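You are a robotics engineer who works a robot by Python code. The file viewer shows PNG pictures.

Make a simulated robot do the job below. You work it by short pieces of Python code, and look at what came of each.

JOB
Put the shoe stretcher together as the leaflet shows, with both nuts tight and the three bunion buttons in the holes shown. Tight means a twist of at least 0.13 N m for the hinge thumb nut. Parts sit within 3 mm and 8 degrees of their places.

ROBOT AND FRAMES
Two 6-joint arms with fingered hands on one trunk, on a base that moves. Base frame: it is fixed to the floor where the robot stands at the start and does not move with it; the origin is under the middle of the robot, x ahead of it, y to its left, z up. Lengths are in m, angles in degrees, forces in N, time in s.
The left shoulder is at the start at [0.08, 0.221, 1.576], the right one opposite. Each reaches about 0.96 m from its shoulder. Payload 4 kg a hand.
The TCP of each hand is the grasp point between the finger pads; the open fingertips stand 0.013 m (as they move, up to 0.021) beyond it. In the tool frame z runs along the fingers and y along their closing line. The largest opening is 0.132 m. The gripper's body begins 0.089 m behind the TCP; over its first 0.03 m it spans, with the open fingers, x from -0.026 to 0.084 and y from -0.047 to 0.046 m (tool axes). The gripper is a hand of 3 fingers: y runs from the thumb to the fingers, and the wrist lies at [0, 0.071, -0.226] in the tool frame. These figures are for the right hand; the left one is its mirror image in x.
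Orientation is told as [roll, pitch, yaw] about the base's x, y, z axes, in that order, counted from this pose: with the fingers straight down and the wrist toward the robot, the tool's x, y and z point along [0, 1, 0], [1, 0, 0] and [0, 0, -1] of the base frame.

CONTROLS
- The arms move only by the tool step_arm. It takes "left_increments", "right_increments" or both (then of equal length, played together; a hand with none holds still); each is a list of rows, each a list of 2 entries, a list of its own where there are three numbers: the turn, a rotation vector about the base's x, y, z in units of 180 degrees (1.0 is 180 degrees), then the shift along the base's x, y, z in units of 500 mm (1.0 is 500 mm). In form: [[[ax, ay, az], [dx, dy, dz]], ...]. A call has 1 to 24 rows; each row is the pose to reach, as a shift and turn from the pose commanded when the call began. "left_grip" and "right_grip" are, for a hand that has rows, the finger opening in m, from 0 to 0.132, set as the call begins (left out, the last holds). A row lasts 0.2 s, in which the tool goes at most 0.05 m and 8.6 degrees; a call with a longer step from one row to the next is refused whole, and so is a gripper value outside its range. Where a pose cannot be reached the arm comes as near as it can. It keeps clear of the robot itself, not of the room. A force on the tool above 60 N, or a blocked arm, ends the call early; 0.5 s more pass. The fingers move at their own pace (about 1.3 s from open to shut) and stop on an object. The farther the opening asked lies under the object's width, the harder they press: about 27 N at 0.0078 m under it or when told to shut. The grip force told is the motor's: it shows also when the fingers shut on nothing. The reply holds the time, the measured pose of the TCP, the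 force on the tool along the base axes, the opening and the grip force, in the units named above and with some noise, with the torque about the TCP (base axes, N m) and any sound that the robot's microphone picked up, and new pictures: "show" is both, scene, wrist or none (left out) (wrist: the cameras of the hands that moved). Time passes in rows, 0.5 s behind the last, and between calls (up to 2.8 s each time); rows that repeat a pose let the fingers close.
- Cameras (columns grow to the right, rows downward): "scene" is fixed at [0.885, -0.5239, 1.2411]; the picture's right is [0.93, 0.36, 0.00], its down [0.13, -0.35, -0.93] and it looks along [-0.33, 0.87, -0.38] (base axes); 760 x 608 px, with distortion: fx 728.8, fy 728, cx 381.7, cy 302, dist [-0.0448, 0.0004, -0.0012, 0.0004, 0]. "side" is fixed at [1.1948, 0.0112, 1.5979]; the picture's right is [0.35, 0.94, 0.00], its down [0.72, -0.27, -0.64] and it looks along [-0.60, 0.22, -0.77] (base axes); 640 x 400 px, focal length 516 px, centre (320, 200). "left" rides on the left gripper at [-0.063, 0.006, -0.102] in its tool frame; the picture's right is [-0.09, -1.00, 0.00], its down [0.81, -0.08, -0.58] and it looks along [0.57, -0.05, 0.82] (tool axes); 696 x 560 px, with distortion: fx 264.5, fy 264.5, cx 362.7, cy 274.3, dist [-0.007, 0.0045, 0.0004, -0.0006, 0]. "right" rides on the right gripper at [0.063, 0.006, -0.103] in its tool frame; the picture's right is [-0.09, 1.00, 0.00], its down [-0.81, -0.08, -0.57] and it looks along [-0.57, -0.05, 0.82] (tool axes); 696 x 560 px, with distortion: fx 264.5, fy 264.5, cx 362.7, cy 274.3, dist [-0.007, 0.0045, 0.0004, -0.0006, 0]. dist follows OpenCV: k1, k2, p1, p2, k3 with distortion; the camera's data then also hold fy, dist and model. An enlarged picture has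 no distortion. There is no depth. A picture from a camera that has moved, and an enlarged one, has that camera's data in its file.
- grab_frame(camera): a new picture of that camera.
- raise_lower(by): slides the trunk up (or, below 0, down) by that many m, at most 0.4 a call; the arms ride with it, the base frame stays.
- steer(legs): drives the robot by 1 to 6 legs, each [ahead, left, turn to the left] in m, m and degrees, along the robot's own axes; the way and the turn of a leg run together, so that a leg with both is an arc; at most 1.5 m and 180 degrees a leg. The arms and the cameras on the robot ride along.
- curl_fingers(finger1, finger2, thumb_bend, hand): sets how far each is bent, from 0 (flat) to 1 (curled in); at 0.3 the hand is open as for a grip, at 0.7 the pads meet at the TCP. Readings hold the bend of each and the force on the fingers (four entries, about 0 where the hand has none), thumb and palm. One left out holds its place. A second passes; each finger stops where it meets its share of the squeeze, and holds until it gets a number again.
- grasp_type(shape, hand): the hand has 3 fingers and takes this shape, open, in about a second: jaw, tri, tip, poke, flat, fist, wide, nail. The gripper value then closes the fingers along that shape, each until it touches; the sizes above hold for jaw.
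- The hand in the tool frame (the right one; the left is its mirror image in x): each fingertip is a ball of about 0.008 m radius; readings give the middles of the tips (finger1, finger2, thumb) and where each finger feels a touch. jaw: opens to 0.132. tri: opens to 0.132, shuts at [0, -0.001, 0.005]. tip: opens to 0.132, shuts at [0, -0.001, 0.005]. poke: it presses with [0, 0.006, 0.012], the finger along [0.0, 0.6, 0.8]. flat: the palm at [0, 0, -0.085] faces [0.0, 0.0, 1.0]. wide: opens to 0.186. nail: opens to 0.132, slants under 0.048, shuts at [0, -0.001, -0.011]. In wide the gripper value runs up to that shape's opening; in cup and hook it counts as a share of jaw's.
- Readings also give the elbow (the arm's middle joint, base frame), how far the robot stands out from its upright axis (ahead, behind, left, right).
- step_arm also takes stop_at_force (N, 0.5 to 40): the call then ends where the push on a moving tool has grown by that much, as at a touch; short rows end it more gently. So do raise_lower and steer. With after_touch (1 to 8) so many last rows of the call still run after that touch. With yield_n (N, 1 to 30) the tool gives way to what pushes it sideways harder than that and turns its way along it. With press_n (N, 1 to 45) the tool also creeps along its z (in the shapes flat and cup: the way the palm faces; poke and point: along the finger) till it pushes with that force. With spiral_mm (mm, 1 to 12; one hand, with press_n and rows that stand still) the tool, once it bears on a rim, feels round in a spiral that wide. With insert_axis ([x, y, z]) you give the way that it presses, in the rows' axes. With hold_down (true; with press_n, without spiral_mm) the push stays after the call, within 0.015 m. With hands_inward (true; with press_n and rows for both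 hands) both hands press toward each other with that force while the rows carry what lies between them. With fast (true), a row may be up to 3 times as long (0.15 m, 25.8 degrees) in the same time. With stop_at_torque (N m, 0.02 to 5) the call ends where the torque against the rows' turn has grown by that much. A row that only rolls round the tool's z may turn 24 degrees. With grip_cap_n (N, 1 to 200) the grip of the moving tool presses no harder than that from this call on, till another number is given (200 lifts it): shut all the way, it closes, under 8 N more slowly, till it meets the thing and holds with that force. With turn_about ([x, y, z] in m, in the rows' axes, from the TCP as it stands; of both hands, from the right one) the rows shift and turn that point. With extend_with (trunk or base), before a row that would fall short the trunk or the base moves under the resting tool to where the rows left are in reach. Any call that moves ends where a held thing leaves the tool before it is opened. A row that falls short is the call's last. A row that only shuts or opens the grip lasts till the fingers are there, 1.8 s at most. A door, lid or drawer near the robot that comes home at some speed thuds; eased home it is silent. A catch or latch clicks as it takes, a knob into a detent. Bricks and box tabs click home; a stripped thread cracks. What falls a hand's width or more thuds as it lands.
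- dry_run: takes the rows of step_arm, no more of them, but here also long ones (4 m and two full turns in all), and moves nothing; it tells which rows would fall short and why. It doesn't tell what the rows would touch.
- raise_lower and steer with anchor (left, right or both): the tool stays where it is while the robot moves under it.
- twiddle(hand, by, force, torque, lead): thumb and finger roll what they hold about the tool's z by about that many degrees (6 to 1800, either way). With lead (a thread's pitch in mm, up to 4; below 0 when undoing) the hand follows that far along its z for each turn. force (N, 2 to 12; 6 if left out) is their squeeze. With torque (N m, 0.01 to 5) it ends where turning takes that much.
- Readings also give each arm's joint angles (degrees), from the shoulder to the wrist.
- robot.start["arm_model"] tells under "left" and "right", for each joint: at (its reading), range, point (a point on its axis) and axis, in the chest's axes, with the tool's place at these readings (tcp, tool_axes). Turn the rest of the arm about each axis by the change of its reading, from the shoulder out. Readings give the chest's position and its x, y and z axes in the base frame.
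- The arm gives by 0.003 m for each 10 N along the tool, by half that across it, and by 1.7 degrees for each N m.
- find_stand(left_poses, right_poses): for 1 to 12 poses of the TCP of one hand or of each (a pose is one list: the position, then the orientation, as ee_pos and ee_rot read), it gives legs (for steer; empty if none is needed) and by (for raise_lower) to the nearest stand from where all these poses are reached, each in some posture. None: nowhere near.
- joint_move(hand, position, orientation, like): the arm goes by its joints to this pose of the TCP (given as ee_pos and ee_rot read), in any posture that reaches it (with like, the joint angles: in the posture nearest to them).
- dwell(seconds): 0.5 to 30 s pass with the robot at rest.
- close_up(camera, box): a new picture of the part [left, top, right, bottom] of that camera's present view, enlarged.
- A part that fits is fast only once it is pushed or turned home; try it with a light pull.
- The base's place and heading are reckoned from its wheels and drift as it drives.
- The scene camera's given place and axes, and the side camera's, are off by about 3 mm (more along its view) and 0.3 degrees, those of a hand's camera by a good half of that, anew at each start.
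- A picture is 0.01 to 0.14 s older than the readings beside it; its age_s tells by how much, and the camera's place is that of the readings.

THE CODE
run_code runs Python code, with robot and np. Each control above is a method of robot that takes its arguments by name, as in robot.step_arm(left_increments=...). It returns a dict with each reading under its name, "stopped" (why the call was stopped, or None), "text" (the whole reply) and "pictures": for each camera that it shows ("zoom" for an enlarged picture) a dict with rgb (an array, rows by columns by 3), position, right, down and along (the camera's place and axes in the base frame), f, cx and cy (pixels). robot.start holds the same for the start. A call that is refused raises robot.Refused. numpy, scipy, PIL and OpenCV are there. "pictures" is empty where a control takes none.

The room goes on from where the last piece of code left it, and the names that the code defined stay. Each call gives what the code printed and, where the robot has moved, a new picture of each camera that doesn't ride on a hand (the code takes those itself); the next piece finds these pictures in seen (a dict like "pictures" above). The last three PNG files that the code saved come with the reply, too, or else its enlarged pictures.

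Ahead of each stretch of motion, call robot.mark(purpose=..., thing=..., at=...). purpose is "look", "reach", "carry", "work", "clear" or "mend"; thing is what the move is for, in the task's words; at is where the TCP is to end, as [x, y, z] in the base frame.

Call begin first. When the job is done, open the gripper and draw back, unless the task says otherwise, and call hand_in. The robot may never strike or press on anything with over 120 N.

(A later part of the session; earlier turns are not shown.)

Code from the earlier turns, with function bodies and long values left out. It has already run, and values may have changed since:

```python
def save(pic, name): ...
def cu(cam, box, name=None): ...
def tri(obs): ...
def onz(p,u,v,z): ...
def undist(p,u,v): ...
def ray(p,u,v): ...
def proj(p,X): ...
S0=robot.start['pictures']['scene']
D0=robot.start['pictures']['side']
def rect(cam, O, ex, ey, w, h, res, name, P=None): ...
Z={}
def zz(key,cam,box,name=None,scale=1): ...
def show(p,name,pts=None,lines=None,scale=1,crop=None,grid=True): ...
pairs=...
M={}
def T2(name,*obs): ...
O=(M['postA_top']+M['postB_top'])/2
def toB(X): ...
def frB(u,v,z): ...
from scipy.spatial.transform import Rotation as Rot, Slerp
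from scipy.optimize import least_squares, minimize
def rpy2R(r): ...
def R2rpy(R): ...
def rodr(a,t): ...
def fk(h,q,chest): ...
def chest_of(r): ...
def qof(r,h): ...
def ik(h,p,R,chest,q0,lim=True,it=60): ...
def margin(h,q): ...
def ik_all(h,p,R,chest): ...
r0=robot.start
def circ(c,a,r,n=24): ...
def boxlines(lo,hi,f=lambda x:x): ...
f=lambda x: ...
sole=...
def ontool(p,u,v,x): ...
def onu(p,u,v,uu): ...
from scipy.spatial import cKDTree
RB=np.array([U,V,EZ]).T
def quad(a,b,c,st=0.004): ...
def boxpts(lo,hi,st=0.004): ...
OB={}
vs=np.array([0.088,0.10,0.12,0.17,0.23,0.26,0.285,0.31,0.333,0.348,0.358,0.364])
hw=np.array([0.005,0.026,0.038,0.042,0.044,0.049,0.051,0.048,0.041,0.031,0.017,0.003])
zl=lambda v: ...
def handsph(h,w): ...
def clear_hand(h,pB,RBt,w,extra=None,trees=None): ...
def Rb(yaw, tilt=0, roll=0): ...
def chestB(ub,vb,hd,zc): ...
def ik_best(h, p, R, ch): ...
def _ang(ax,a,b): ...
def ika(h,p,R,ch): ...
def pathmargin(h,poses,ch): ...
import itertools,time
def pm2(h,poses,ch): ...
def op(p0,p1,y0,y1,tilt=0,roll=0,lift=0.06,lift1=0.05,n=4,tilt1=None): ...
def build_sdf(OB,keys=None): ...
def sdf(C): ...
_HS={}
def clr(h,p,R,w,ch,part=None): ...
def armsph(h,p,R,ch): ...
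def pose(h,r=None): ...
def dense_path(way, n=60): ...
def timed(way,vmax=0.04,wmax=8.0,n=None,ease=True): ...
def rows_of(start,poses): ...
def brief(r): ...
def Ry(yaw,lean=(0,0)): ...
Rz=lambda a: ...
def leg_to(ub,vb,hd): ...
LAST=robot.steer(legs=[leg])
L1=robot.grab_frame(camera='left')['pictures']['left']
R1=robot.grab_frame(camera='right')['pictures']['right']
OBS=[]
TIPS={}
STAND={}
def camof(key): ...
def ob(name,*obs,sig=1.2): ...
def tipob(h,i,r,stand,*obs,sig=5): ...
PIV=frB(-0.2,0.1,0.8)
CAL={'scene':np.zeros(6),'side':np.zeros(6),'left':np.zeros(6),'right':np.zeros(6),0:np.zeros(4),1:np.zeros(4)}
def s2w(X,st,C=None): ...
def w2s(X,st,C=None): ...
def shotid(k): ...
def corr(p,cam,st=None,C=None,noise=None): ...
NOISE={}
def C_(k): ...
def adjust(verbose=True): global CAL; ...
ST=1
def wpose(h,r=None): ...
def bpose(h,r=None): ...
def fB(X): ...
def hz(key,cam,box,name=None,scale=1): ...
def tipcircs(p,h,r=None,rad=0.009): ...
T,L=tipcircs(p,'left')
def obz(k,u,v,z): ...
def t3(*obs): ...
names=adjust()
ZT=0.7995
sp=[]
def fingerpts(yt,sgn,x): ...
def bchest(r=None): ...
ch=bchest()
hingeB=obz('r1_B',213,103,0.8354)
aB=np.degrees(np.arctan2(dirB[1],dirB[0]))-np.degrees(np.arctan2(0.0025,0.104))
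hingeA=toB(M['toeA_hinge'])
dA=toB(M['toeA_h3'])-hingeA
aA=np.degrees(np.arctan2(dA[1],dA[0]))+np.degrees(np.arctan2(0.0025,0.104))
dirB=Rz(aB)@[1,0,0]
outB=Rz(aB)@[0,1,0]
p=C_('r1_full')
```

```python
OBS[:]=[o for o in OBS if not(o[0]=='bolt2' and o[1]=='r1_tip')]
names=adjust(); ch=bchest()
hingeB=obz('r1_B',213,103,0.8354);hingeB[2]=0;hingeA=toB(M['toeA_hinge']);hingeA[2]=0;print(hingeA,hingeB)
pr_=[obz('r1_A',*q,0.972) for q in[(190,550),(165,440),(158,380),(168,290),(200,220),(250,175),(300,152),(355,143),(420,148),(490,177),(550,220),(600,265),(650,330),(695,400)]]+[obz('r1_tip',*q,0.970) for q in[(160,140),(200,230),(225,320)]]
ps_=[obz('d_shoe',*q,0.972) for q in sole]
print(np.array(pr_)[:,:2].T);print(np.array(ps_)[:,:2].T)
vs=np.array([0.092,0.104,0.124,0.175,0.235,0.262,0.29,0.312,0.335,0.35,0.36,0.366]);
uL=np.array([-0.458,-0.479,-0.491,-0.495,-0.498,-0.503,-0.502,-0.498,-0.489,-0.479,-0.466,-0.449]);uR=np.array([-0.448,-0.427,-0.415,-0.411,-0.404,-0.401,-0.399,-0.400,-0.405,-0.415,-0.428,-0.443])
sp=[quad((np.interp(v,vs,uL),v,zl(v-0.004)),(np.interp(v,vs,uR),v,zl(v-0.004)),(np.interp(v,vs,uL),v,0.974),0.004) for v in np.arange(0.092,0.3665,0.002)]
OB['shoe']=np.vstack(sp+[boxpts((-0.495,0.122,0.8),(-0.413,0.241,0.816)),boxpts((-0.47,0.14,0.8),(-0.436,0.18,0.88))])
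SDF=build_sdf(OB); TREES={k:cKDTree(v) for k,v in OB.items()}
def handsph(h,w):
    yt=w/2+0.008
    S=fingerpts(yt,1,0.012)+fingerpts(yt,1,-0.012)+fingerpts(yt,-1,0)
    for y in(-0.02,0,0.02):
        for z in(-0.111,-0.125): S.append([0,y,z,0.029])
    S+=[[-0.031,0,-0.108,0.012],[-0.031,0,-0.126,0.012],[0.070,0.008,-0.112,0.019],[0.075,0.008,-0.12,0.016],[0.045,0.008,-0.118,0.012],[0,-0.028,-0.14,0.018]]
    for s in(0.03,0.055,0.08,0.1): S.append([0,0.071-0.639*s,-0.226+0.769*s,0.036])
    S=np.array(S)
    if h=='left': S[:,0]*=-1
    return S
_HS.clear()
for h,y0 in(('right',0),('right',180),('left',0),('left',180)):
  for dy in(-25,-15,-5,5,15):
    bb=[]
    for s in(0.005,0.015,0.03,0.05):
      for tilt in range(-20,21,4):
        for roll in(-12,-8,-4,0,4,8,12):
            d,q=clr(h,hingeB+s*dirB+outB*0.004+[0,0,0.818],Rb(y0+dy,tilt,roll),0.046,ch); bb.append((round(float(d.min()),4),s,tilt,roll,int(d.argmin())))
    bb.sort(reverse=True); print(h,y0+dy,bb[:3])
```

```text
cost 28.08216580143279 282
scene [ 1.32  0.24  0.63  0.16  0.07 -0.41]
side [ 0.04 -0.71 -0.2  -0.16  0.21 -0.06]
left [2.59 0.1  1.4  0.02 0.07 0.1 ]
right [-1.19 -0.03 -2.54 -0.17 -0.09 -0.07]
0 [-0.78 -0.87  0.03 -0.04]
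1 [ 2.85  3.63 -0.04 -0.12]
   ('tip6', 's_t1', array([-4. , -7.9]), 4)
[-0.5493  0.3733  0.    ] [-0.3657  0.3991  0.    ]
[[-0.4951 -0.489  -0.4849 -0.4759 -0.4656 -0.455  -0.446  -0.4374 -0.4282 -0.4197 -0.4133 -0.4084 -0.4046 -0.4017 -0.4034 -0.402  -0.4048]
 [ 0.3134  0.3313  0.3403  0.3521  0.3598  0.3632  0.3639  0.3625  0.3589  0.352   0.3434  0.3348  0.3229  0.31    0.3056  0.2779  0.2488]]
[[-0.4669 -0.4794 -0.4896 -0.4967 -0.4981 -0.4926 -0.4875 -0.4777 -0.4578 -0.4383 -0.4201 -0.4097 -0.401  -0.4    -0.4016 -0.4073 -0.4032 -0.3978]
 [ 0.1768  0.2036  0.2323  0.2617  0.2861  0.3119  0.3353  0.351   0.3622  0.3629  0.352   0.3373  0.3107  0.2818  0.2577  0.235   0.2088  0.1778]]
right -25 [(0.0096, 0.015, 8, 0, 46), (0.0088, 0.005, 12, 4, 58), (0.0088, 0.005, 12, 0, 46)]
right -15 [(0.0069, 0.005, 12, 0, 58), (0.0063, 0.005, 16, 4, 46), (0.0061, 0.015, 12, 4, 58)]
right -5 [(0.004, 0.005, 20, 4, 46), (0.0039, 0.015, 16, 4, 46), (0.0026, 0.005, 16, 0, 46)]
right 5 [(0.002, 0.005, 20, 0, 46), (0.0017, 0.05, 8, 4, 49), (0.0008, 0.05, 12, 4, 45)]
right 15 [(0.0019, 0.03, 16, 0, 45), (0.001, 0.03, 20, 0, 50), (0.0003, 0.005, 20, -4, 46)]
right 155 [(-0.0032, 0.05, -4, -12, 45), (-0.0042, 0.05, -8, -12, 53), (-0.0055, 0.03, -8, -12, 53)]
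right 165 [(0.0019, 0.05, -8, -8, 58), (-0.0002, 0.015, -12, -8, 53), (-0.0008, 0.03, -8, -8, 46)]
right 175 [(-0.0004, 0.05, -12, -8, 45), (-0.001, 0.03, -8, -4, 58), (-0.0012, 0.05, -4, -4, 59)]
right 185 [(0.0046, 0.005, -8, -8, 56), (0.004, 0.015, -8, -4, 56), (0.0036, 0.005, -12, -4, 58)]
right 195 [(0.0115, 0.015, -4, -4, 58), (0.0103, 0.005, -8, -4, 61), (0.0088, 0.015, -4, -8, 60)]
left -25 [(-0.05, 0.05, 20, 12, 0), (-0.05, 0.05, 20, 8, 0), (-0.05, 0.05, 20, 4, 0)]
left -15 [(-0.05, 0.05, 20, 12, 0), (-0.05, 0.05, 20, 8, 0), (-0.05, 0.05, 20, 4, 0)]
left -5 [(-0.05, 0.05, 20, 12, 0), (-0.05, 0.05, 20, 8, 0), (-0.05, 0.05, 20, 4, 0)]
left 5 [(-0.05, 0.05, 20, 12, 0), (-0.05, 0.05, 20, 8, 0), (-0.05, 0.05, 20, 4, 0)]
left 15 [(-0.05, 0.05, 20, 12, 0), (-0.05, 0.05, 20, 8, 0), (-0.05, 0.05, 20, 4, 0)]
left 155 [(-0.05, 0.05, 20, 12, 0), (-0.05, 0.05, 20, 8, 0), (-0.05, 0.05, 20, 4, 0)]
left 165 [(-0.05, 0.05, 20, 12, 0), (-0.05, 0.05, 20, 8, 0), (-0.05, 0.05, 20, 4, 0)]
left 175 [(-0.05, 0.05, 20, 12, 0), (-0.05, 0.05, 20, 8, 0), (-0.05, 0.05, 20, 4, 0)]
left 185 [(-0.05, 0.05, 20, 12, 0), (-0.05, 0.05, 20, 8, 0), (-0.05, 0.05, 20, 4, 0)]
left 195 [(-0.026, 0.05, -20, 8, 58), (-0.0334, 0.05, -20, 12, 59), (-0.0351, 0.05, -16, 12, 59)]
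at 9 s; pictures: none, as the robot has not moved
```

```python
hx=np.array([-0.0108,0.01,0.03,0.06,0.085,0.10,0.12,0.132,0.138]);hy=np.array([0.0145,0.0185,0.022,0.0245,0.0235,0.020,0.011,0.001,-0.0115])
def half_in(x): return -0.0125 if (x<0.0277 or x>0.078) else -0.003-0.0095*(x-0.0277)/0.0503
def half_h(x): return np.interp(x,[-0.011,0.02,0.05,0.11,0.138],[0.0355,0.035,0.029,0.028,0.016])
def half_pts(sgn,st=0.003):
    P=[]
    for x in np.arange(-0.0108,0.138,st):
        yo=np.interp(x,hx,hy); yi=half_in(x); hh=half_h(x)
        for z in np.arange(0,hh+1e-4,st): P+=[[x,yi,z],[x,yo-max(0,z-hh+0.012)**2*40,z]]
        for y in np.arange(yi,yo-0.005,st): P.append([x,y,hh])
    P=np.array(P);P[:,1]*=sgn; return P
def half_out(sgn,z):
    xs=np.linspace(-0.0108,0.138,30); L=[[x,np.interp(x,hx,hy),z] for x in xs]+[[0.138,-0.0125,z],[0.078,-0.0125,z],[0.0277,-0.003,z],[0.0277,-0.0125,z],[-0.0108,-0.0125,z],[-0.0108,0.0145,z]]
    L=np.array(L);L[:,1]*=sgn;return L
PA=half_pts(-1)@Rz(aA).T+hingeA+[0,0,ZT];PB=half_pts(1)@Rz(aB).T+hingeB+[0,0,ZT]
def plan(h,A,Bp,w,ch,N=4,part=None,extra=None,mar=0.018,init=None,K=5,wsm=0.06):
    (p0,Ra),(p1,Rb_)=A,Bp
    sl=Slerp([0,1],Rot.from_matrix([Ra,Rb_])); ts=np.linspace(0,1,N+2)[1:-1]
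    base=init or [(p0+(p1-p0)*t,sl(t).as_matrix()) for t in ts]; N=len(base)
    def way(x):
        x=x.reshape(N,6); return [A]+[(b[0]+d[:3]*0.01,Rot.from_rotvec(d[3:]*0.05).as_matrix()@b[1]) for b,d in zip(base,x)]+[Bp]
    def samples(W):
        out=[]
        for a,b in zip(W[:-1],W[1:]):
            rv=Rot.from_matrix(b[1]@a[1].T).as_rotvec(); an=np.linalg.norm(rv)+1e-12
            for t in np.arange(K)/K: out.append((a[0]+(b[0]-a[0])*t,rodr(rv/an,an*t)@a[1]))
        return out+[W[-1]]
    def res(x):
        W=way(x); r=[]
        for p,R in samples(W):
            d,q=clr(h,p,R,w,ch,part)
            r.append(np.sqrt(np.sum(np.maximum(0,mar-d)**4))*1e4*3)
            r.append(0.3*np.sum(np.maximum(0,5-margin(h,q))) if q is not None else 10)
            if extra is not None:
                S=_HS[(h,round(w,3))][:45]; dd=extra.query(p+S[:,:3]@R.T)[0]-S[:,3]; r.append(np.sum(np.maximum(0,0.005-dd))*500)
        P=np.array([a[0] for a in W]); rv=np.array([Rot.from_matrix(b[1]@a[1].T).as_rotvec() for a,b in zip(W[:-1],W[1:])])
        return np.r_[r,wsm*100*np.diff(P,2,axis=0).ravel()*2,wsm*100*np.diff(P,axis=0).ravel()*0.5,wsm*20*np.diff(rv,axis=0).ravel(),wsm*20*rv.ravel()]
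    s=least_squares(res,np.zeros(6*N),diff_step=None,max_nfev=40,x_scale=1.0)
    return way(s.x)
def report(h,W,w,ch,part=None,extra=None,every=1):
    P,Rr=dense_path(W,n=12); ds=[];qs=[]
    for p,R in zip(P,Rr.as_matrix()):
        d,q=clr(h,p,R,w,ch,part); ds.append(d.min()); qs.append(margin(h,q).min() if q is not None else -99)
    print('min clearance %.4f  joint margin %.0f'%(min(ds),min(qs)),(np.array(ds)[::max(1,len(ds)//24)]*1000).round(0))
def descr(W):
    for p,R in W: print('   ',p.round(3),'yaw %.0f'%np.degrees(np.arctan2(R[1,1],R[0,1])),'lean',(-R[:2,2]).round(2))
tAB=cKDTree(np.vstack([PA,PB]))
cur=bpose('right'); t=time.time()
G1=(hingeB+0.012*dirB+outB*0.003+[0,0,0.818],Rb(-15,12,2))
W1=plan('right',cur,(G1[0]+[0,0,0.03],G1[1]),0.046,ch,extra=tAB)+[G1]; report('right',W1,0.046,ch);descr(W1); print(time.time()-t)
G2=(hingeB+0.015*dirB+outB*0.003+[0,0,0.818],Rb(193,-4,-4))
hov=(np.array([-0.385,0.39,1.06]),Rb(193,-4,-4))
W2=plan('right',hov,(G2[0]+[0,0,0.03],G2[1]),0.046,ch,extra=tAB)+[G2]; report('right',W2,0.046,ch);descr(W2)
```

```text
min clearance 0.0051  joint margin 25 [20. 20. 20. 20. 20. 20. 20. 20. 20. 20. 20. 20. 19. 16. 12. 12. 14. 14. 13. 14. 15. 17. 12.  9.  7.  5.  5.  5.]
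    [-0.371  0.284  1.079] yaw -12 lean [-0.13 -0.17]
    [-0.369  0.31   1.051] yaw -14 lean [-0.08 -0.18]
    [-0.372  0.339  1.021] yaw -16 lean [-0.03 -0.19]
    [-0.381  0.373  0.981] yaw -19 lean [ 0.05 -0.21]
    [-0.387  0.403  0.921] yaw -18 lean [ 0.12 -0.22]
    [-0.363  0.387  0.848] yaw -15 lean [-0.02 -0.21]
    [-0.363  0.387  0.818] yaw -15 lean [-0.02 -0.21]
27.16458797454834
min clearance -0.0500  joint margin -99 [20. 20. 15. 11.  8.  8.  9. 12. 13. 14. 17. 15. 14. 11. 10.  9.  8. 10. 12. 11. 13. 13.  8.  5.  4.  5.  7. 10.]
    [-0.385  0.39   1.06 ] yaw -167 lean [ 0.08 -0.05]
    [-0.381  0.424  1.018] yaw -167 lean [ 0.08 -0.05]
    [-0.377  0.418  0.975] yaw -167 lean [ 0.08 -0.06]
    [-0.371  0.417  0.933] yaw -167 lean [ 0.08 -0.05]
    [-0.365  0.425  0.883] yaw -167 lean [ 0.08 -0.06]
    [-0.363  0.384  0.848] yaw -167 lean [ 0.08 -0.05]
    [-0.363  0.384  0.818] yaw -167 lean [ 0.08 -0.05]
at 9 s; pictures: none, as the robot has not moved
```

```python
def gB(x): return (hingeB+x[0]*1e-3*dirB+outB*x[1]*1e-3+[0,0,0.818],Rb(x[2],x[3],x[4]))
def fgr(x):
    d,q=clr('right',*gB(x),0.046,ch); return np.log(np.sum(np.exp(-d/0.0007)))*0.7
for ylo in(-10,-15,-20):
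  for slo in(0.008,0.014):
    s=minimize(fgr,[15,4,-10,12,2],bounds=[(slo*1e3,30),(0,8),(ylo,10),(0,22),(-5,6)],method='Powell'); d,q=clr('right',*gB(s.x),0.046,ch)
    print(ylo,slo,s.x.round(1),d.min().round(4),np.argsort(d)[:4],np.sort(d)[:4])
```

```text
-10 0.008 [ 14.4   8.  -10.   13.6   1.7] 0.0057 [46 58 59 45] [0.0057 0.0061 0.0068 0.0077]
-10 0.014 [ 14.4   8.  -10.   13.6   1.7] 0.0057 [46 58 59 45] [0.0057 0.0061 0.0068 0.0077]
-15 0.008 [ 14.2   8.  -15.   11.7   0.9] 0.007 [46 58 45 59] [0.007  0.0072 0.009  0.0096]
-15 0.014 [ 14.    8.  -15.   11.7   0.9] 0.007 [46 58 45 59] [0.007  0.0071 0.009  0.0096]
-20 0.008 [ 18.4   8.  -20.   10.4   2.4] 0.0086 [46 58 59 45] [0.0086 0.009  0.0091 0.0103]
-20 0.014 [ 17.7   8.  -20.   10.5   2.4] 0.0087 [46 58 59 45] [0.0087 0.0089 0.0091 0.0104]
at 9 s; pictures: none, as the robot has not moved
```

```python
pA=toB(M['postA_top']);pB=toB(M['postB_top']); VC=(pA[1]+pB[1])/2; print(pA,pB,VC)
ZP=0.8022
def cylpts(a,b,r,st=0.002):
    a=np.array(a,float);b=np.array(b,float);n=int(np.linalg.norm(b-a)/st)+2
    return np.vstack([circ(a+(b-a)*t,b-a,r,12) for t in np.linspace(0,1,n)]+[a[None],b[None]])
FR={'postA':cylpts([0,pA[1],ZP],[0,pA[1],0.8557],0.003),'postB':cylpts([0,pB[1],ZP],[0,pB[1],0.8557],0.003),
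'rod':cylpts([-0.1,VC,0.8256],[0.0416,VC,0.8256],0.004),'block':boxpts((-0.0285,VC-0.008,0.802),(-0.0135,VC+0.008,0.836),0.002),
'heel':boxpts((-0.15,VC-0.032,0.8),(-0.095,VC+0.032,0.852),0.003)}
tFR=cKDTree(np.vstack(list(FR.values())))
def fingclear(h,p,R,w,tree):
    S=handsph(h,w); return (tree.query(p+S[:,:3]@R.T)[0]-S[:,3]).min()
def gB(x): return (hingeB+x[0]*1e-3*dirB+outB*x[1]*1e-3+[0,0,x[5]],Rb(x[2],x[3],x[4]))
for s in(18,22,26,30):
  for yaw in(-20,-15,-10):
    r_=minimize(lambda y:fgr([s,y[0],yaw,y[1],y[2],0.822]),[4,12,2],bounds=[(0,7),(0,22),(-2,6)],method='Powell'); x=[s,r_.x[0],yaw,r_.x[1],r_.x[2],0.822]
    p,R=gB(x); d,q=clr('right',p,R,0.046,ch)
    p2=gB([s,3.5,*x[2:]])[0]; pl_=Rz(-aB)@(p2-hingeB-[0,0,ZT]); Rl_=Rz(-aB)@R
    for dz in np.arange(0.053,0,-0.001):
        if min(fingclear('right',np.array([0,pB[1],ZP+dz])+pl_,Rl_,w,tFR) for w in(0.032,0.04))<0.0015: break
    tp=[pl_+Rl_@np.array(t) for t in([0.012,0.024,0.005],[-0.012,0.024,0.005],[0,-0.024,0.005])]
    print(np.round(x,1),'clear %.4f'%d.min(),'engaged %.3f'%(0.0535-dz),(np.array(tp)[:,[0,2]].ravel()*1000).round(0))
```

```text
[ 0.0001 -0.0141  0.8559] [0.0001 0.0219 0.8557] 0.003880476366388619
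[ 18.    7.  -20.    9.6   2.    0.8] clear 0.0090 engaged 0.018 [14. 19. 36. 15.  9. 18.]
[ 18.    7.  -15.   10.8   2.3   0.8] clear 0.0074 engaged 0.021 [12. 19. 34. 14. 11. 19.]
[ 18.    7.  -10.   12.1   2.3   0.8] clear 0.0060 engaged 0.025 [ 9. 19. 33. 14. 13. 19.]
[ 22.    7.  -20.    8.4   2.    0.8] clear 0.0087 engaged 0.023 [18. 18. 40. 15. 13. 18.]
[ 22.    7.  -15.    9.3   2.    0.8] clear 0.0072 engaged 0.028 [16. 19. 39. 15. 15. 18.]
[ 22.    7.  -10.   10.5   2.1   0.8] clear 0.0058 engaged 0.035 [13. 19. 37. 15. 17. 18.]
[ 26.    7.  -20.    7.3   2.    0.8] clear 0.0084 engaged 0.031 [22. 18. 45. 15. 17. 18.]
[ 26.    7.  -15.    8.1   2.    0.8] clear 0.0069 engaged 0.035 [20. 18. 43. 15. 19. 18.]
[ 26.    7.  -10.    9.1   2.    0.8] clear 0.0056 engaged 0.035 [18. 19. 41. 15. 21. 18.]
[ 30.    7.  -20.    6.2   1.9   0.8] clear 0.0081 engaged 0.035 [26. 18. 49. 15. 21. 18.]
[ 30.    7.  -15.    6.9   2.    0.8] clear 0.0067 engaged 0.035 [24. 18. 47. 15. 23. 18.]
[ 30.    7.  -10.    7.8   2.    0.8] clear 0.0053 engaged 0.035 [22. 18. 45. 15. 25. 18.]
at 9 s; pictures: none, as the robot has not moved
```

```python
GB=gB([26,6.5,-14,8.2,2,0.822]); print(GB[0],clr('right',*GB,0.05,ch)[0].min())
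init=[W1[1],W1[2],W1[3],W1[4],(GB[0]+[-0.005,0.012,0.055],GB[1]),(GB[0]+[0,0.003,0.022],GB[1])]
t=time.time()
WB=plan('right',bpose('right'),GB,0.05,ch,extra=tAB,init=init,mar=0.015,K=4,wsm=0.12); report('right',WB,0.05,ch);descr(WB); print(time.time()-t)
P_,R_=dense_path(WB,12); print([round(fingclear('right',p,R,0.05,tAB)*1000,1) for p,R in list(zip(P_,R_.as_matrix()))[-25::2]])
```

```text
[-0.3594  0.3731  0.822 ] 0.006391084849834441
min clearance 0.0064  joint margin 25 [20. 20. 20. 20. 20. 20. 20. 20. 20. 20. 20. 16. 12.  9. 10. 14. 15. 14. 11.  9.  9.  9.  8.  7.]
    [-0.371  0.284  1.079] yaw -12 lean [-0.13 -0.17]
    [-0.37   0.31   1.052] yaw -14 lean [-0.08 -0.18]
    [-0.372  0.34   1.021] yaw -16 lean [-0.03 -0.19]
    [-0.381  0.374  0.98 ] yaw -19 lean [ 0.05 -0.21]
    [-0.384  0.399  0.921] yaw -18 lean [ 0.11 -0.22]
    [-0.365  0.387  0.871] yaw -14 lean [ 0.01 -0.15]
    [-0.36   0.378  0.847] yaw -13 lean [-0.   -0.14]
    [-0.359  0.373  0.822] yaw -14 lean [-0.   -0.15]
39.66278123855591
[np.float64(40.9), np.float64(36.3), np.float64(32.1), np.float64(28.2), np.float64(24.3), np.float64(20.2), np.float64(16.4), np.float64(11.8), np.float64(7.6), np.float64(5.0), np.float64(4.5), np.float64(3.9), np.float64(3.4)]
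at 9 s; pictures: none, as the robot has not moved
```

```python
def b2s(p,R): return w2s(fB(p),ST),Rz(-CAL[ST][3])@RB@R
def mark(purpose,thing,p): robot.mark(purpose=purpose,thing=thing,at=[round(float(x),4) for x in w2s(fB(p),ST)])
LOG=[]
def run(left=None,right=None,check=True,quiet=False,**kw):
    # left/right: lists of bench poses (one per row)
    global LAST
    a={}
    for h,Ps in(('left',left),('right',right)):
        if Ps is not None: a[h+'_increments']=rows_of(pose(h),[b2s(*x) for x in Ps])
    if check:
        tx=robot.dry_run(**a)['text']
        if 'fall short' in tx: print(tx); raise RuntimeError('not in reach')
    LAST=robot.step_arm(**a,**kw); LOG.append(LAST)
    if not quiet: stat([h for h,Ps in(('left',left),('right',right)) if Ps is not None])
    return LAST
def stat(hs=('left','right'),r=None):
    r=r or LAST; print('t',r['time'],'stopped:',r['stopped'])
    for h in hs:
        p,R=bpose(h,r); print(' ',h,p.round(4),'yaw %.1f'%np.degrees(np.arctan2(R[1,1],R[0,1])),'lean',(-R[:2,2]).round(3),'F',(RB.T@np.array(r[h+'_force'])).round(1),'M',(RB.T@np.array(r[h+'_moment'])).round(2),'w',r[h+'_gripper_width'],'g',r[h+'_grasp_force'],'q',np.round(qof(r,h)))
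    for l in r['text'].split('\n'):
        if not (l.startswith('left_') or l.startswith('right_') or 'joints allow' in l or l.split(':')[0] in('time','trunk travel left (down, up)','robot x, y, heading','stands out','chest position','chest axes')): print('  >',l)
mark('reach','toe half (the far one of the pair)',GB[0])
Pt=timed(WB[:5],vmax=0.018); print(len(Pt))
run(right=Pt,right_grip=0.05)
p=hz('r2_full','right',[0,0,696,560]); 
show(p,'a.png',lines=[fB(half_out(1,0.035)@Rz(aB).T+hingeB+[0,0,ZT])]+tipcircs(p,'right')[1],scale=1.3)
zz('s2','scene',[420,90,640,320],'b.png'); zz('d2','side',[440,20,620,190],'c.png',scale=1.4)
```

```text
13
t 12.3 stopped: None
  right [-0.3848  0.3989  0.9198] yaw -18.0 lean [ 0.112 -0.219] F [ 0.9 -0.5  0.5] M [-0.01  0.01  0.01] w 0.0494 g 0.0 q [ -3.  10.  71.  50. -60.  91.]
at 12 s; pictures: scene, side, a.png, b.png, c.png
```

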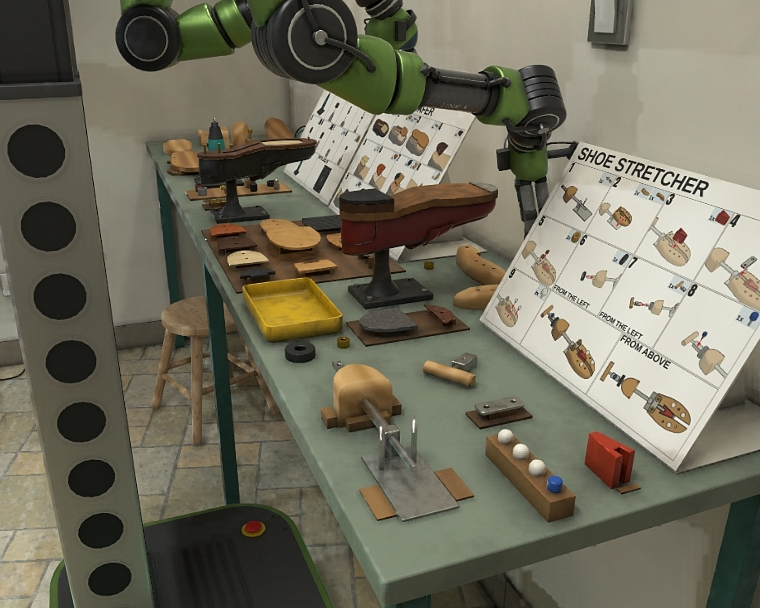

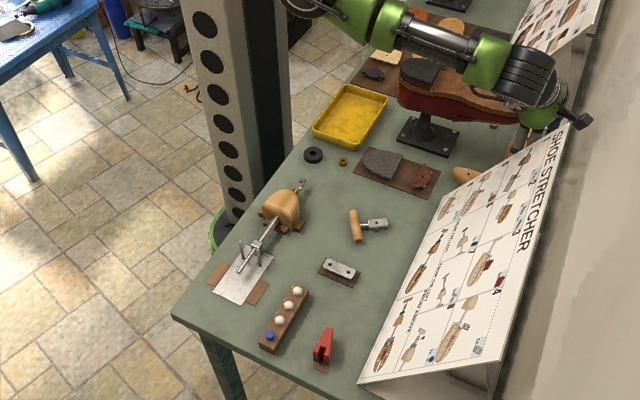

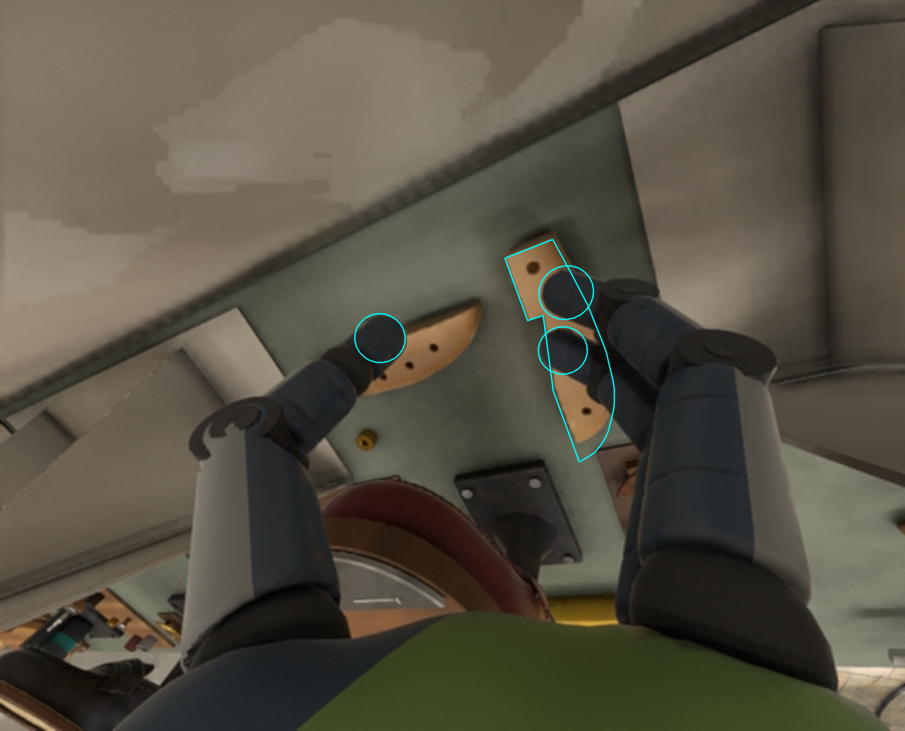

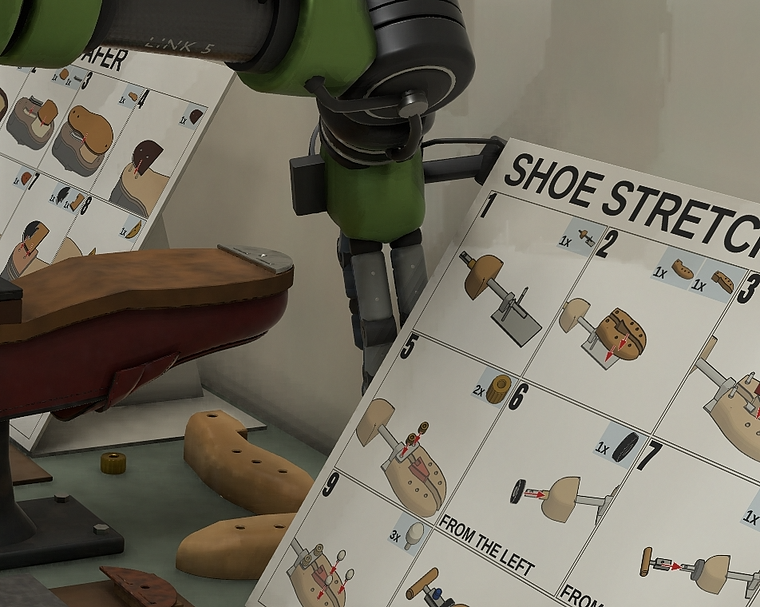

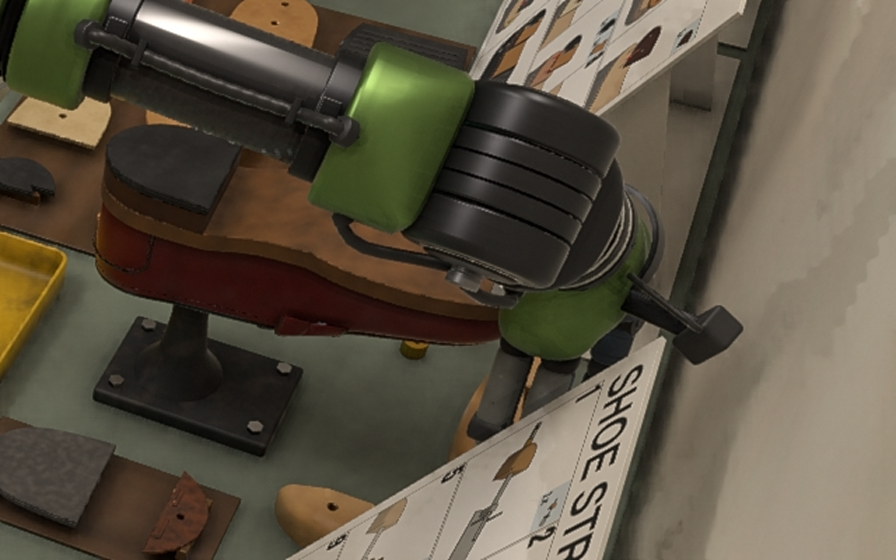

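```python
p=hz('r2_B','right',[300,165,480,345]); show(p,'a.png',pts=[fB(hingeB+[0,0,0.8353]),M['toeB_h3'],M['toeA_h3'],M['toeA_h2']])
print(proj(p,np.array([fB(hingeB+[0,0,0.8353]),M['toeB_h3'],M['toeA_h3'],M['toeA_h2']])))
```

```text
[[411.4263 126.4431]
 [541.1237 471.7375]
 [173.1659 318.8718]
 [115.6265 361.187 ]]
at 12 s; pictures: a.png
```

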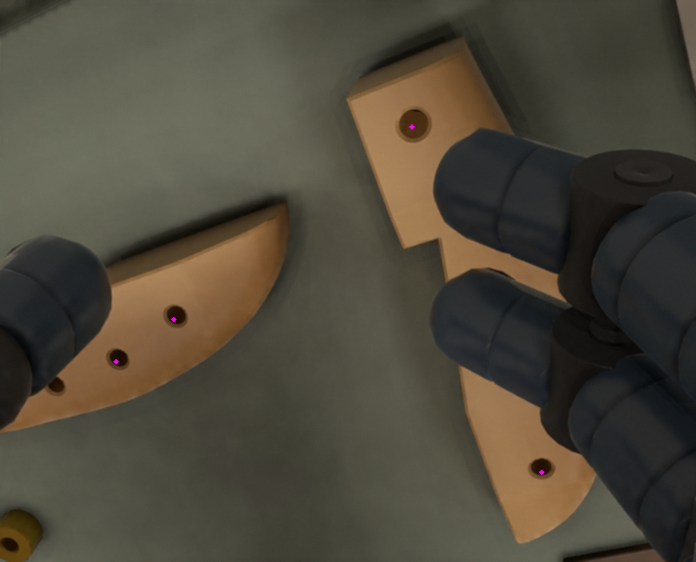

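```python
ob('toeB_hinge',('r2_B',413,123),('r1_B',213,103));ob('toeB_h3',('r2_B',541,467));ob('toeA_h3',('r2_B',175,315));ob('toeA_h2',('r2_B',118,357))
Pt=timed([bpose('right')]+WB[5:],vmax=0.012); print(len(Pt))
run(right=Pt,stop_at_force=8)
p=hz('r3_full','right',[200,120,540,394]); 
show(p,'a.png',lines=[fB(half_out(1,0.035)@Rz(aB).T+hingeB+[0,0,ZT])]+tipcircs(p,'right')[1])
zz('s2','scene',[420,90,640,320],'b.png')
```

```text
11
t 17.1 stopped: None
  right [-0.3589  0.3748  0.8226] yaw -13.8 lean [-0.007 -0.143] F [-0.2 -0.4  0.2] M [-0.01  0.01  0.01] w 0.0494 g 0.0 q [ -3.  17.  48.  48. -54.  78.]
at 17 s; pictures: scene, side, a.png, b.png
```

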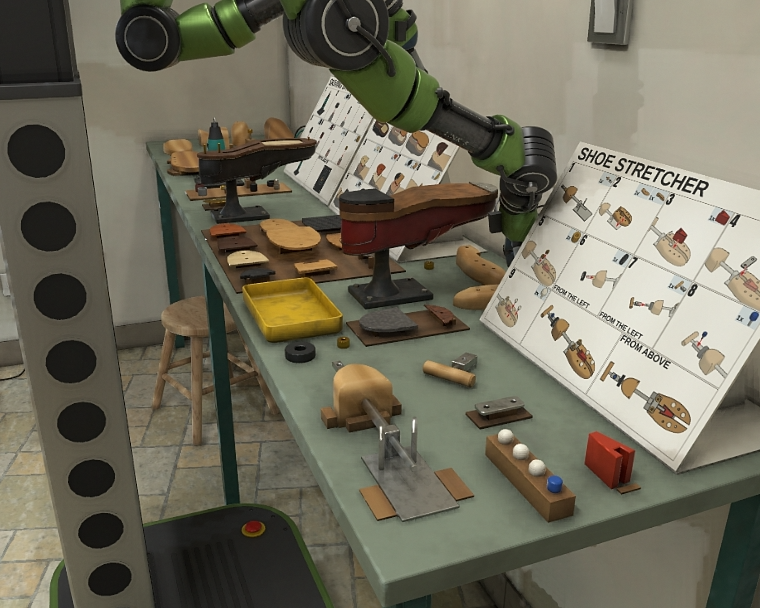

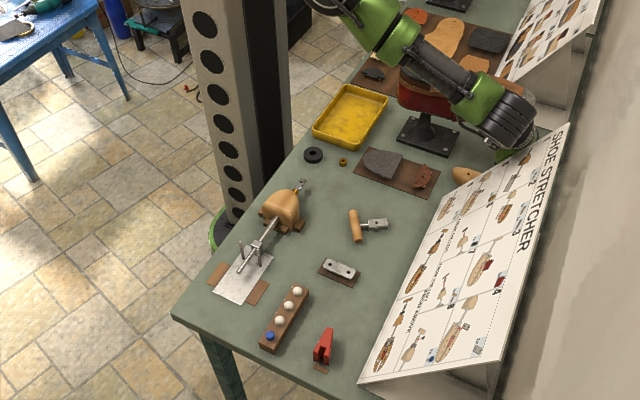

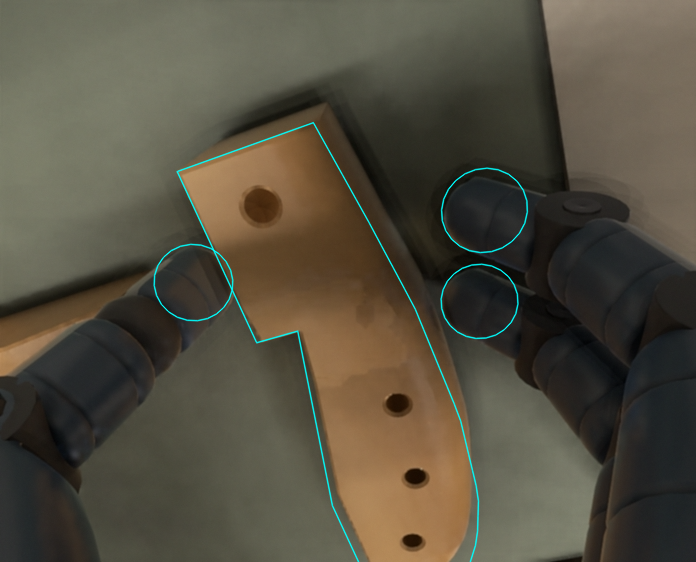

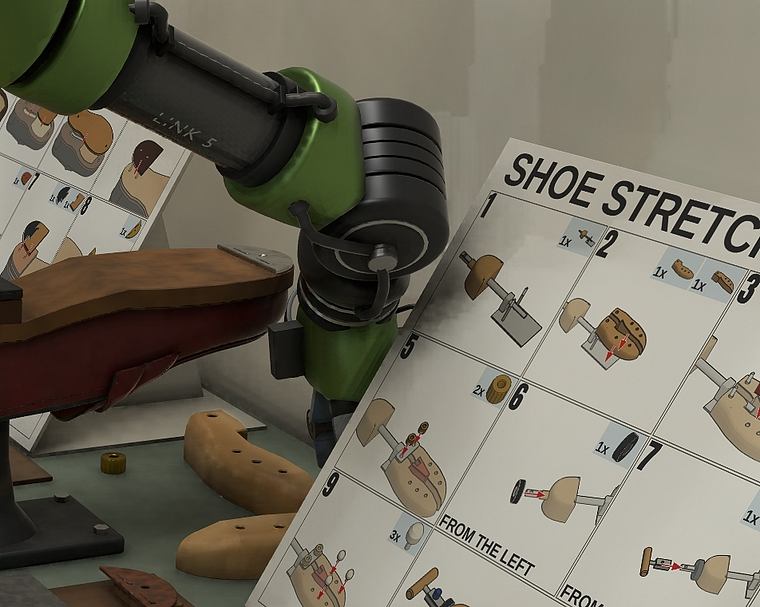

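```python
ob('toeB_hinge',('r3_full',261,205));ob('toeB_h1',('r3_full',397,404),('r1_B',308,294));ob('toeB_h2',('r3_full',414,477));ob('toeB_h3',('r3_full',412,541))
def hold(h,n=1): return [bpose(h)]*n
run(right=hold('right'),right_grip=0.0,grip_cap_n=18,check=False)
print(LAST['right_fingertips'],LAST['right_finger forces'])
p=hz('r4','right',[200,120,540,394]); 
show(p,'a.png',lines=[fB(half_out(1,0.035)@Rz(aB).T+hingeB+[0,0,ZT])]+tipcircs(p,'right')[1])
zz('s2','scene',[405,225,531,325],'b.png')
```

```text
t 18.3 stopped: None
  right [-0.3592  0.3749  0.8224] yaw -13.8 lean [-0.007 -0.143] F [ 0.2  0.6 -0.4] M [ 0.01  0.   -0.01] w 0.0359 g 0.1 q [ -3.  17.  47.  49. -54.  78.]
[[0.0117, 0.0196, 0.005], [-0.0122, 0.0289, 0.0064], [0.0004, -0.0289, 0.0035]] [0.3, 0.3, 0.0, 0.1, 0.4, 0.0]
at 18 s; pictures: scene, side, a.png, b.png
```

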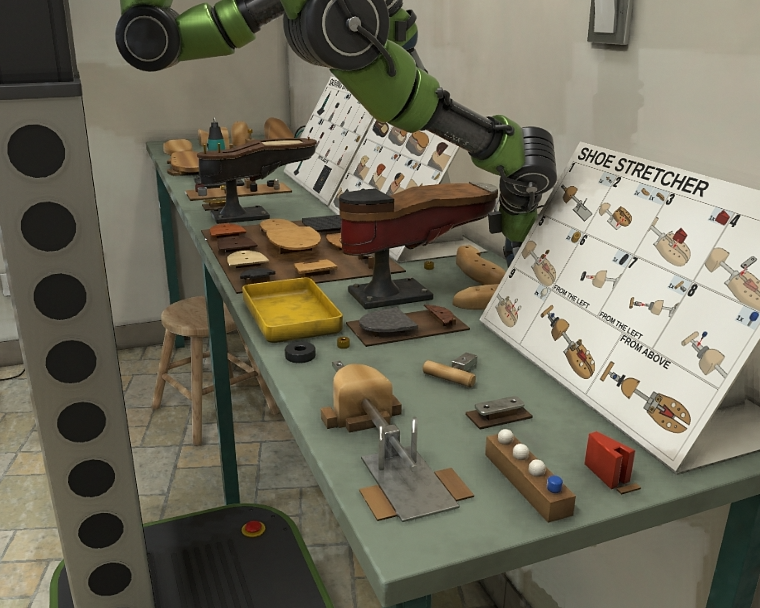

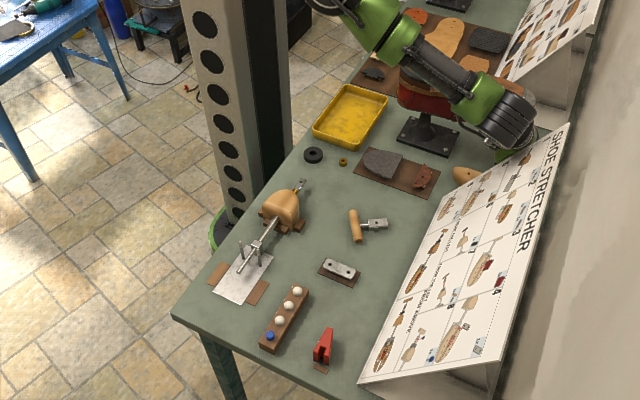

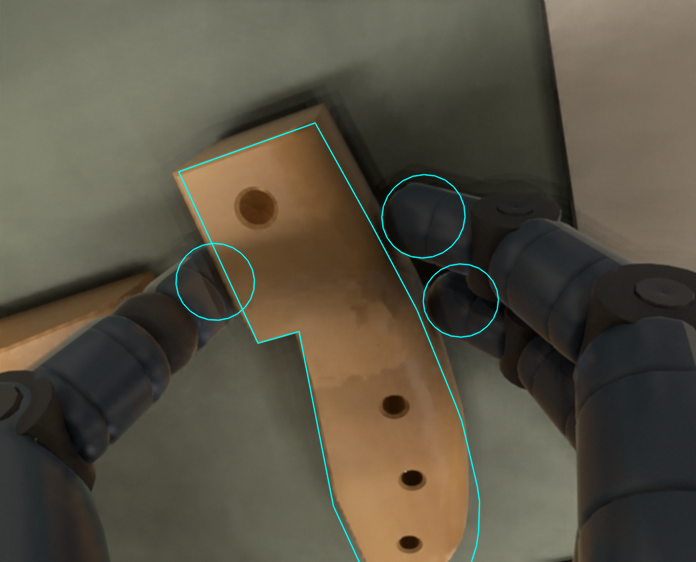

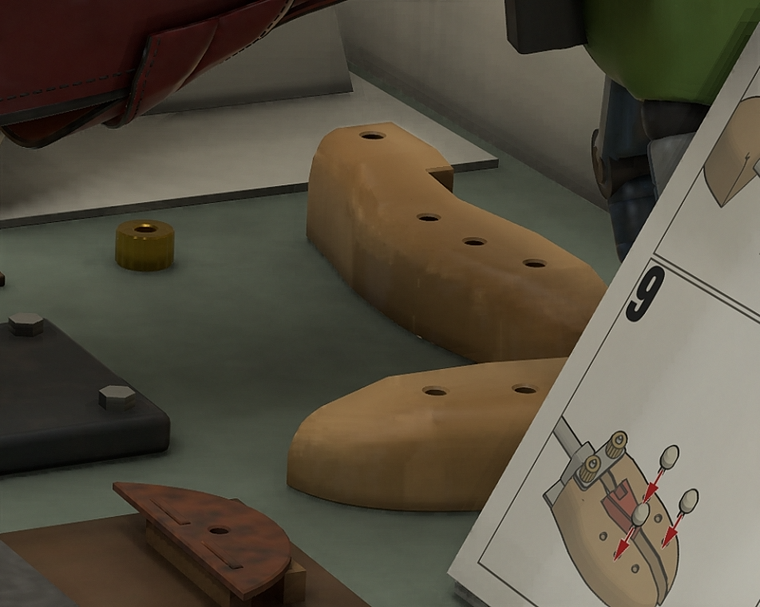

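```python
LAST=robot.dwell(seconds=0.5); stat(['right']); print(LAST['right_fingertips'],LAST['right_finger forces'])
p=hz('r4','right',[200,120,540,394]); 
show(p,'a.png',lines=[fB(half_out(1,0.035)@Rz(aB).T+hingeB+[0,0,ZT])]+tipcircs(p,'right')[1])
```

```text
t 18.9 stopped: None
  right [-0.3593  0.3747  0.8221] yaw -13.8 lean [-0.007 -0.143] F [-0.4  0.2 -0.5] M [-0.   -0.05  0.04] w 0.0344 g 12.7 q [ -3.  17.  47.  49. -54.  78.]
[[0.0125, 0.0167, 0.0046], [-0.0115, 0.0256, 0.0046], [-0.0007, -0.0268, 0.0026]] [3.9, 3.2, 0.0, 0.0, 7.5, 0.1]
at 19 s; pictures: scene, side, a.png
```

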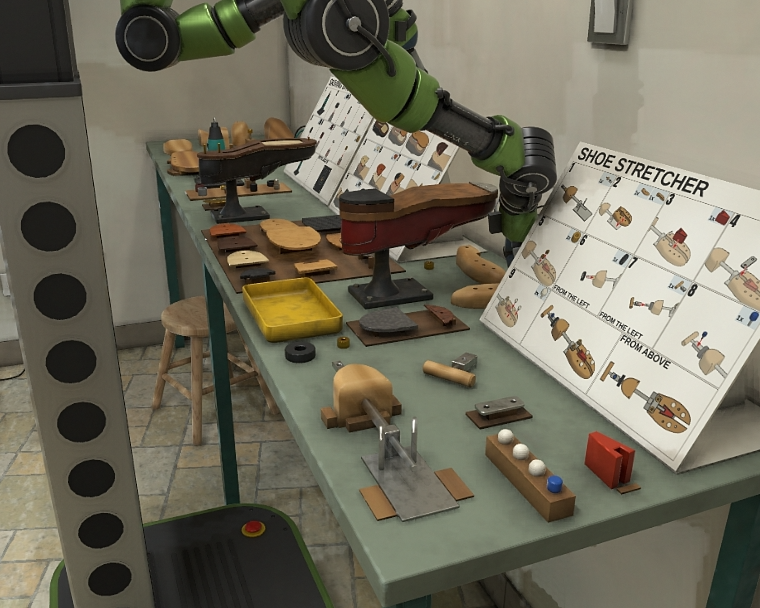

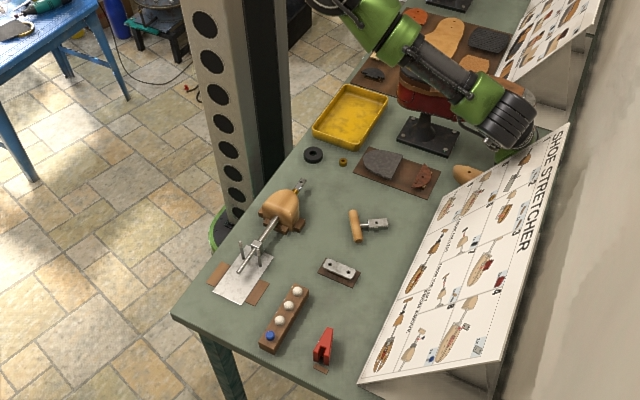

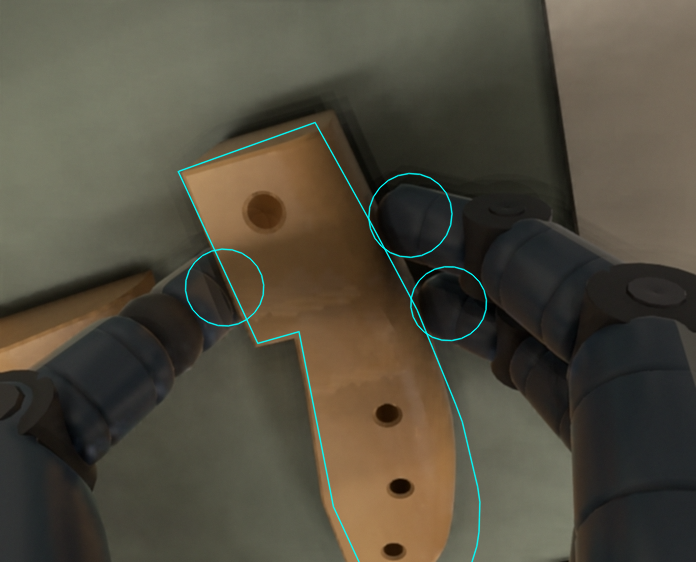

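```python
names=adjust(); ch=bchest()
for n in names:
    if n.startswith('toe') or n.startswith('post'): print(n,toB(M[n]))
hB=toB(M['toeB_hinge']); hA=toB(M['toeA_hinge'])
print([ (Rz(90)@(toB(M['toeB_h%d'%i])-hB)).round(4) for i in(1,2,3)],[(toB(M['toeA_h%d'%i])-hA).round(4) for i in(1,2,3)])
print([ (Rz(90)@(obz('r3_full',*q,hB[2])-hB)).round(4) for q in[(179,174),(258,342),(298,332)]],(Rz(90)@(obz('r2_B',521,543,0.818)-hB)).round(4))
```

```text
cost 30.34935300057557 314
scene [ 1.26 -0.02  0.16  0.13  0.06 -0.37]
side [ 0.17 -0.61 -0.68 -0.15  0.2  -0.03]
left [2.59 0.17 1.31 0.05 0.09 0.08]
right [-1.17  0.02 -2.91 -0.25 -0.12 -0.05]
0 [-0.99 -0.86  0.05 -0.04]
1 [ 3.15  3.8  -0.08 -0.07]
   ('tip6', 's_t1', array([-3.8, -8.2]), 4)
postA_bot [ 0.0004 -0.0141  0.8028]
postA_top [ 0.0002 -0.0143  0.8558]
postB_top [0.0002 0.0217 0.8556]
toeA_h1 [-0.4933  0.3627  0.8276]
toeA_h2 [-0.4684  0.3643  0.8279]
toeA_h3 [-0.4457  0.3711  0.8278]
toeA_hinge [-0.5497  0.3735  0.8348]
toeB_h1 [-0.3549  0.3419  0.8279]
toeB_h2 [-0.3572  0.318   0.8278]
toeB_h3 [-0.3641  0.2949  0.8278]
toeB_hinge [-0.3658  0.3993  0.8347]
[array([ 0.0574,  0.0109, -0.0068]), array([ 0.0813,  0.0086, -0.0069]), array([ 0.1044,  0.0016, -0.0069])] [array([ 0.0564, -0.0108, -0.0072]), array([ 0.0813, -0.0092, -0.0069]), array([ 0.104 , -0.0024, -0.007 ])]
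[array([-0.0103, -0.0122,  0.    ]), array([ 0.0277, -0.0122,  0.    ]), array([ 0.028, -0.003,  0.   ])] [ 0.1367 -0.0122 -0.0167]
at 19 s; pictures: none, as the robot has not moved
```

```python
HL={'hinge':[0,0,0.035],'h1':[0.057,0.0108,0.028],'h2':[0.0813,0.0089,0.028],'h3':[0.1042,0.002,0.028],'c0':[-0.0103,-0.0122,0.035],'c1':[0.0277,-0.0122,0.035],'c2':[0.028,-0.003,0.035]}
def fitpose(obs,model,p0,R0_,prior=(0.02,15),sig=1.5,verbose=True):
    # obs: (key,name,u,v); returns bench pose
    cams={k:C_(k) for k in {o[0] for o in obs}}
    def res(x):
        R=Rot.from_rotvec(x[3:]*np.pi/180).as_matrix()@R0_; p=p0+x[:3]*1e-3
        r=[(proj(cams[o[0]],fB(p+R@np.array(model[o[1]])))-o[2:4])/(o[4] if len(o)>4 else sig) for o in obs]
        return np.r_[np.concatenate(r),x[:3]*1e-3/prior[0],x[3:]/prior[1]]
    s=least_squares(res,np.zeros(6)); x=s.x
    R=Rot.from_rotvec(x[3:]*np.pi/180).as_matrix()@R0_; p=p0+x[:3]*1e-3
    if verbose: print('fit p',p.round(4),'rpy',Rot.from_matrix(R).as_euler('xyz',degrees=True).round(1),'sd',np.sqrt(np.diag(np.linalg.inv(s.jac.T@s.jac))).round(2),'res',np.abs(s.fun[:-6]).max().round(1))
    return p,R
oB=[('r4','hinge',265,211),('r4','h1',388,414),('r4','h2',401,487),('r4','h3',394,551),('r4','c0',181,178,2.5),('r4','c1',253,349,2.5),('r4','c2',295,342,2.5)]
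pb,Rpb=fitpose(oB,HL,np.array([hB[0],hB[1],0.7997]),Rz(-90),prior=(np.array([0.005,0.005,0.0005]),np.array([2,2,10])))
def inhand(h,p,R): P,Rt=bpose(h); return Rt.T@(p-P),Rt.T@R
def tcp_for(ih,p,R): Rt=R@ih[1].T; return p-Rt@ih[0],Rt
IH=inhand('right',pb,Rpb)
def partsph(ih,pts): return np.c_[pts@ih[1].T+ih[0],np.zeros(len(pts))]
hp=half_pts(1,0.008); PART=partsph(IH,hp[hp[:,0]>0.03][::3])
cur=bpose('right')
end=(np.array([-0.29,0.19,0.985]),Rz(25)@cur[1])
init=[(cur[0]+[0,0.003,0.025],cur[1]),WB[5],(np.array([-0.372,0.385,0.92]),WB[4][1]),(np.array([-0.365,0.35,0.975]),WB[3][1]),(np.array([-0.345,0.29,1.0]),Rz(5)@cur[1])]
t=time.time(); WO=plan('right',cur,end,0.036,ch,part=PART,init=init,mar=0.016,K=4,wsm=0.12); report('right',WO,0.036,ch,part=PART);descr(WO); print(time.time()-t)
```

```text
fit p [-0.3666  0.3977  0.8   ] rpy [ -0.9  -0.4 -93.3] sd [0.9  0.3  0.47 0.33 1.5  0.25] res 1.3
min clearance -0.0044  joint margin 11 [ 6.  8.  9. 11. 12.  9.  5.  1. -1. -4. -1.  2.  4.  6. 11. 16. 19. 20. 20. 20. 20. 20. 20. 20. 20. 20. 20. 20.]
    [-0.359  0.375  0.822] yaw -14 lean [-0.01 -0.14]
    [-0.36   0.379  0.847] yaw -14 lean [-0.01 -0.14]
    [-0.365  0.389  0.871] yaw -14 lean [ 0.   -0.15]
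    [-0.368  0.381  0.914] yaw -17 lean [ 0.11 -0.22]
    [-0.359  0.345  0.975] yaw -18 lean [ 0.04 -0.21]
    [-0.345  0.29   1.   ] yaw -9 lean [ 0.01 -0.14]
    [-0.29   0.19   0.985] yaw 11 lean [ 0.05 -0.13]
27.451272010803223
at 19 s; pictures: none, as the robot has not moved
```

```python
SDF=SDF.astype(np.float64)
t=time.time(); WO=plan('right',cur,end,0.036,ch,part=PART,init=init,mar=0.016,K=4,wsm=0.12); report('right',WO,0.036,ch,part=PART);descr(WO); print(time.time()-t)
P_,R_=dense_path(WO,6); print([round(float((p+PART[:,:3]@R.T)[:,2].min()),3) for p,R in list(zip(P_,R_.as_matrix()))[:14]])
print([round(float(cKDTree(PA).query(p+PART[:,:3]@R.T)[0].min()),3) for p,R in list(zip(P_,R_.as_matrix()))[:14]])
```

```text
min clearance 0.0061  joint margin 11 [ 6. 10. 13. 13. 14. 14. 12. 12. 14. 10. 12. 13. 12. 11. 11. 14. 17. 20. 20. 20. 20. 20. 20. 20. 20. 20. 20. 20.]
    [-0.359  0.375  0.822] yaw -14 lean [-0.01 -0.14]
    [-0.357  0.393  0.863] yaw -20 lean [-0.07 -0.14]
    [-0.365  0.394  0.876] yaw -14 lean [-0.01 -0.18]
    [-0.377  0.406  0.933] yaw -4 lean [-0.11 -0.3 ]
    [-0.366  0.354  1.002] yaw -10 lean [-0.09 -0.22]
    [-0.341  0.285  1.003] yaw -8 lean [ 0.   -0.15]
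    [-0.29   0.19   0.985] yaw 11 lean [ 0.05 -0.13]
39.759856939315796
[0.8, 0.813, 0.824, 0.833, 0.84, 0.844, 0.846, 0.848, 0.85, 0.853, 0.858, 0.863, 0.869, 0.875]
[0.045, 0.044, 0.044, 0.047, 0.049, 0.051, 0.051, 0.051, 0.051, 0.054, 0.057, 0.062, 0.068, 0.074]
at 19 s; pictures: none, as the robot has not moved
```

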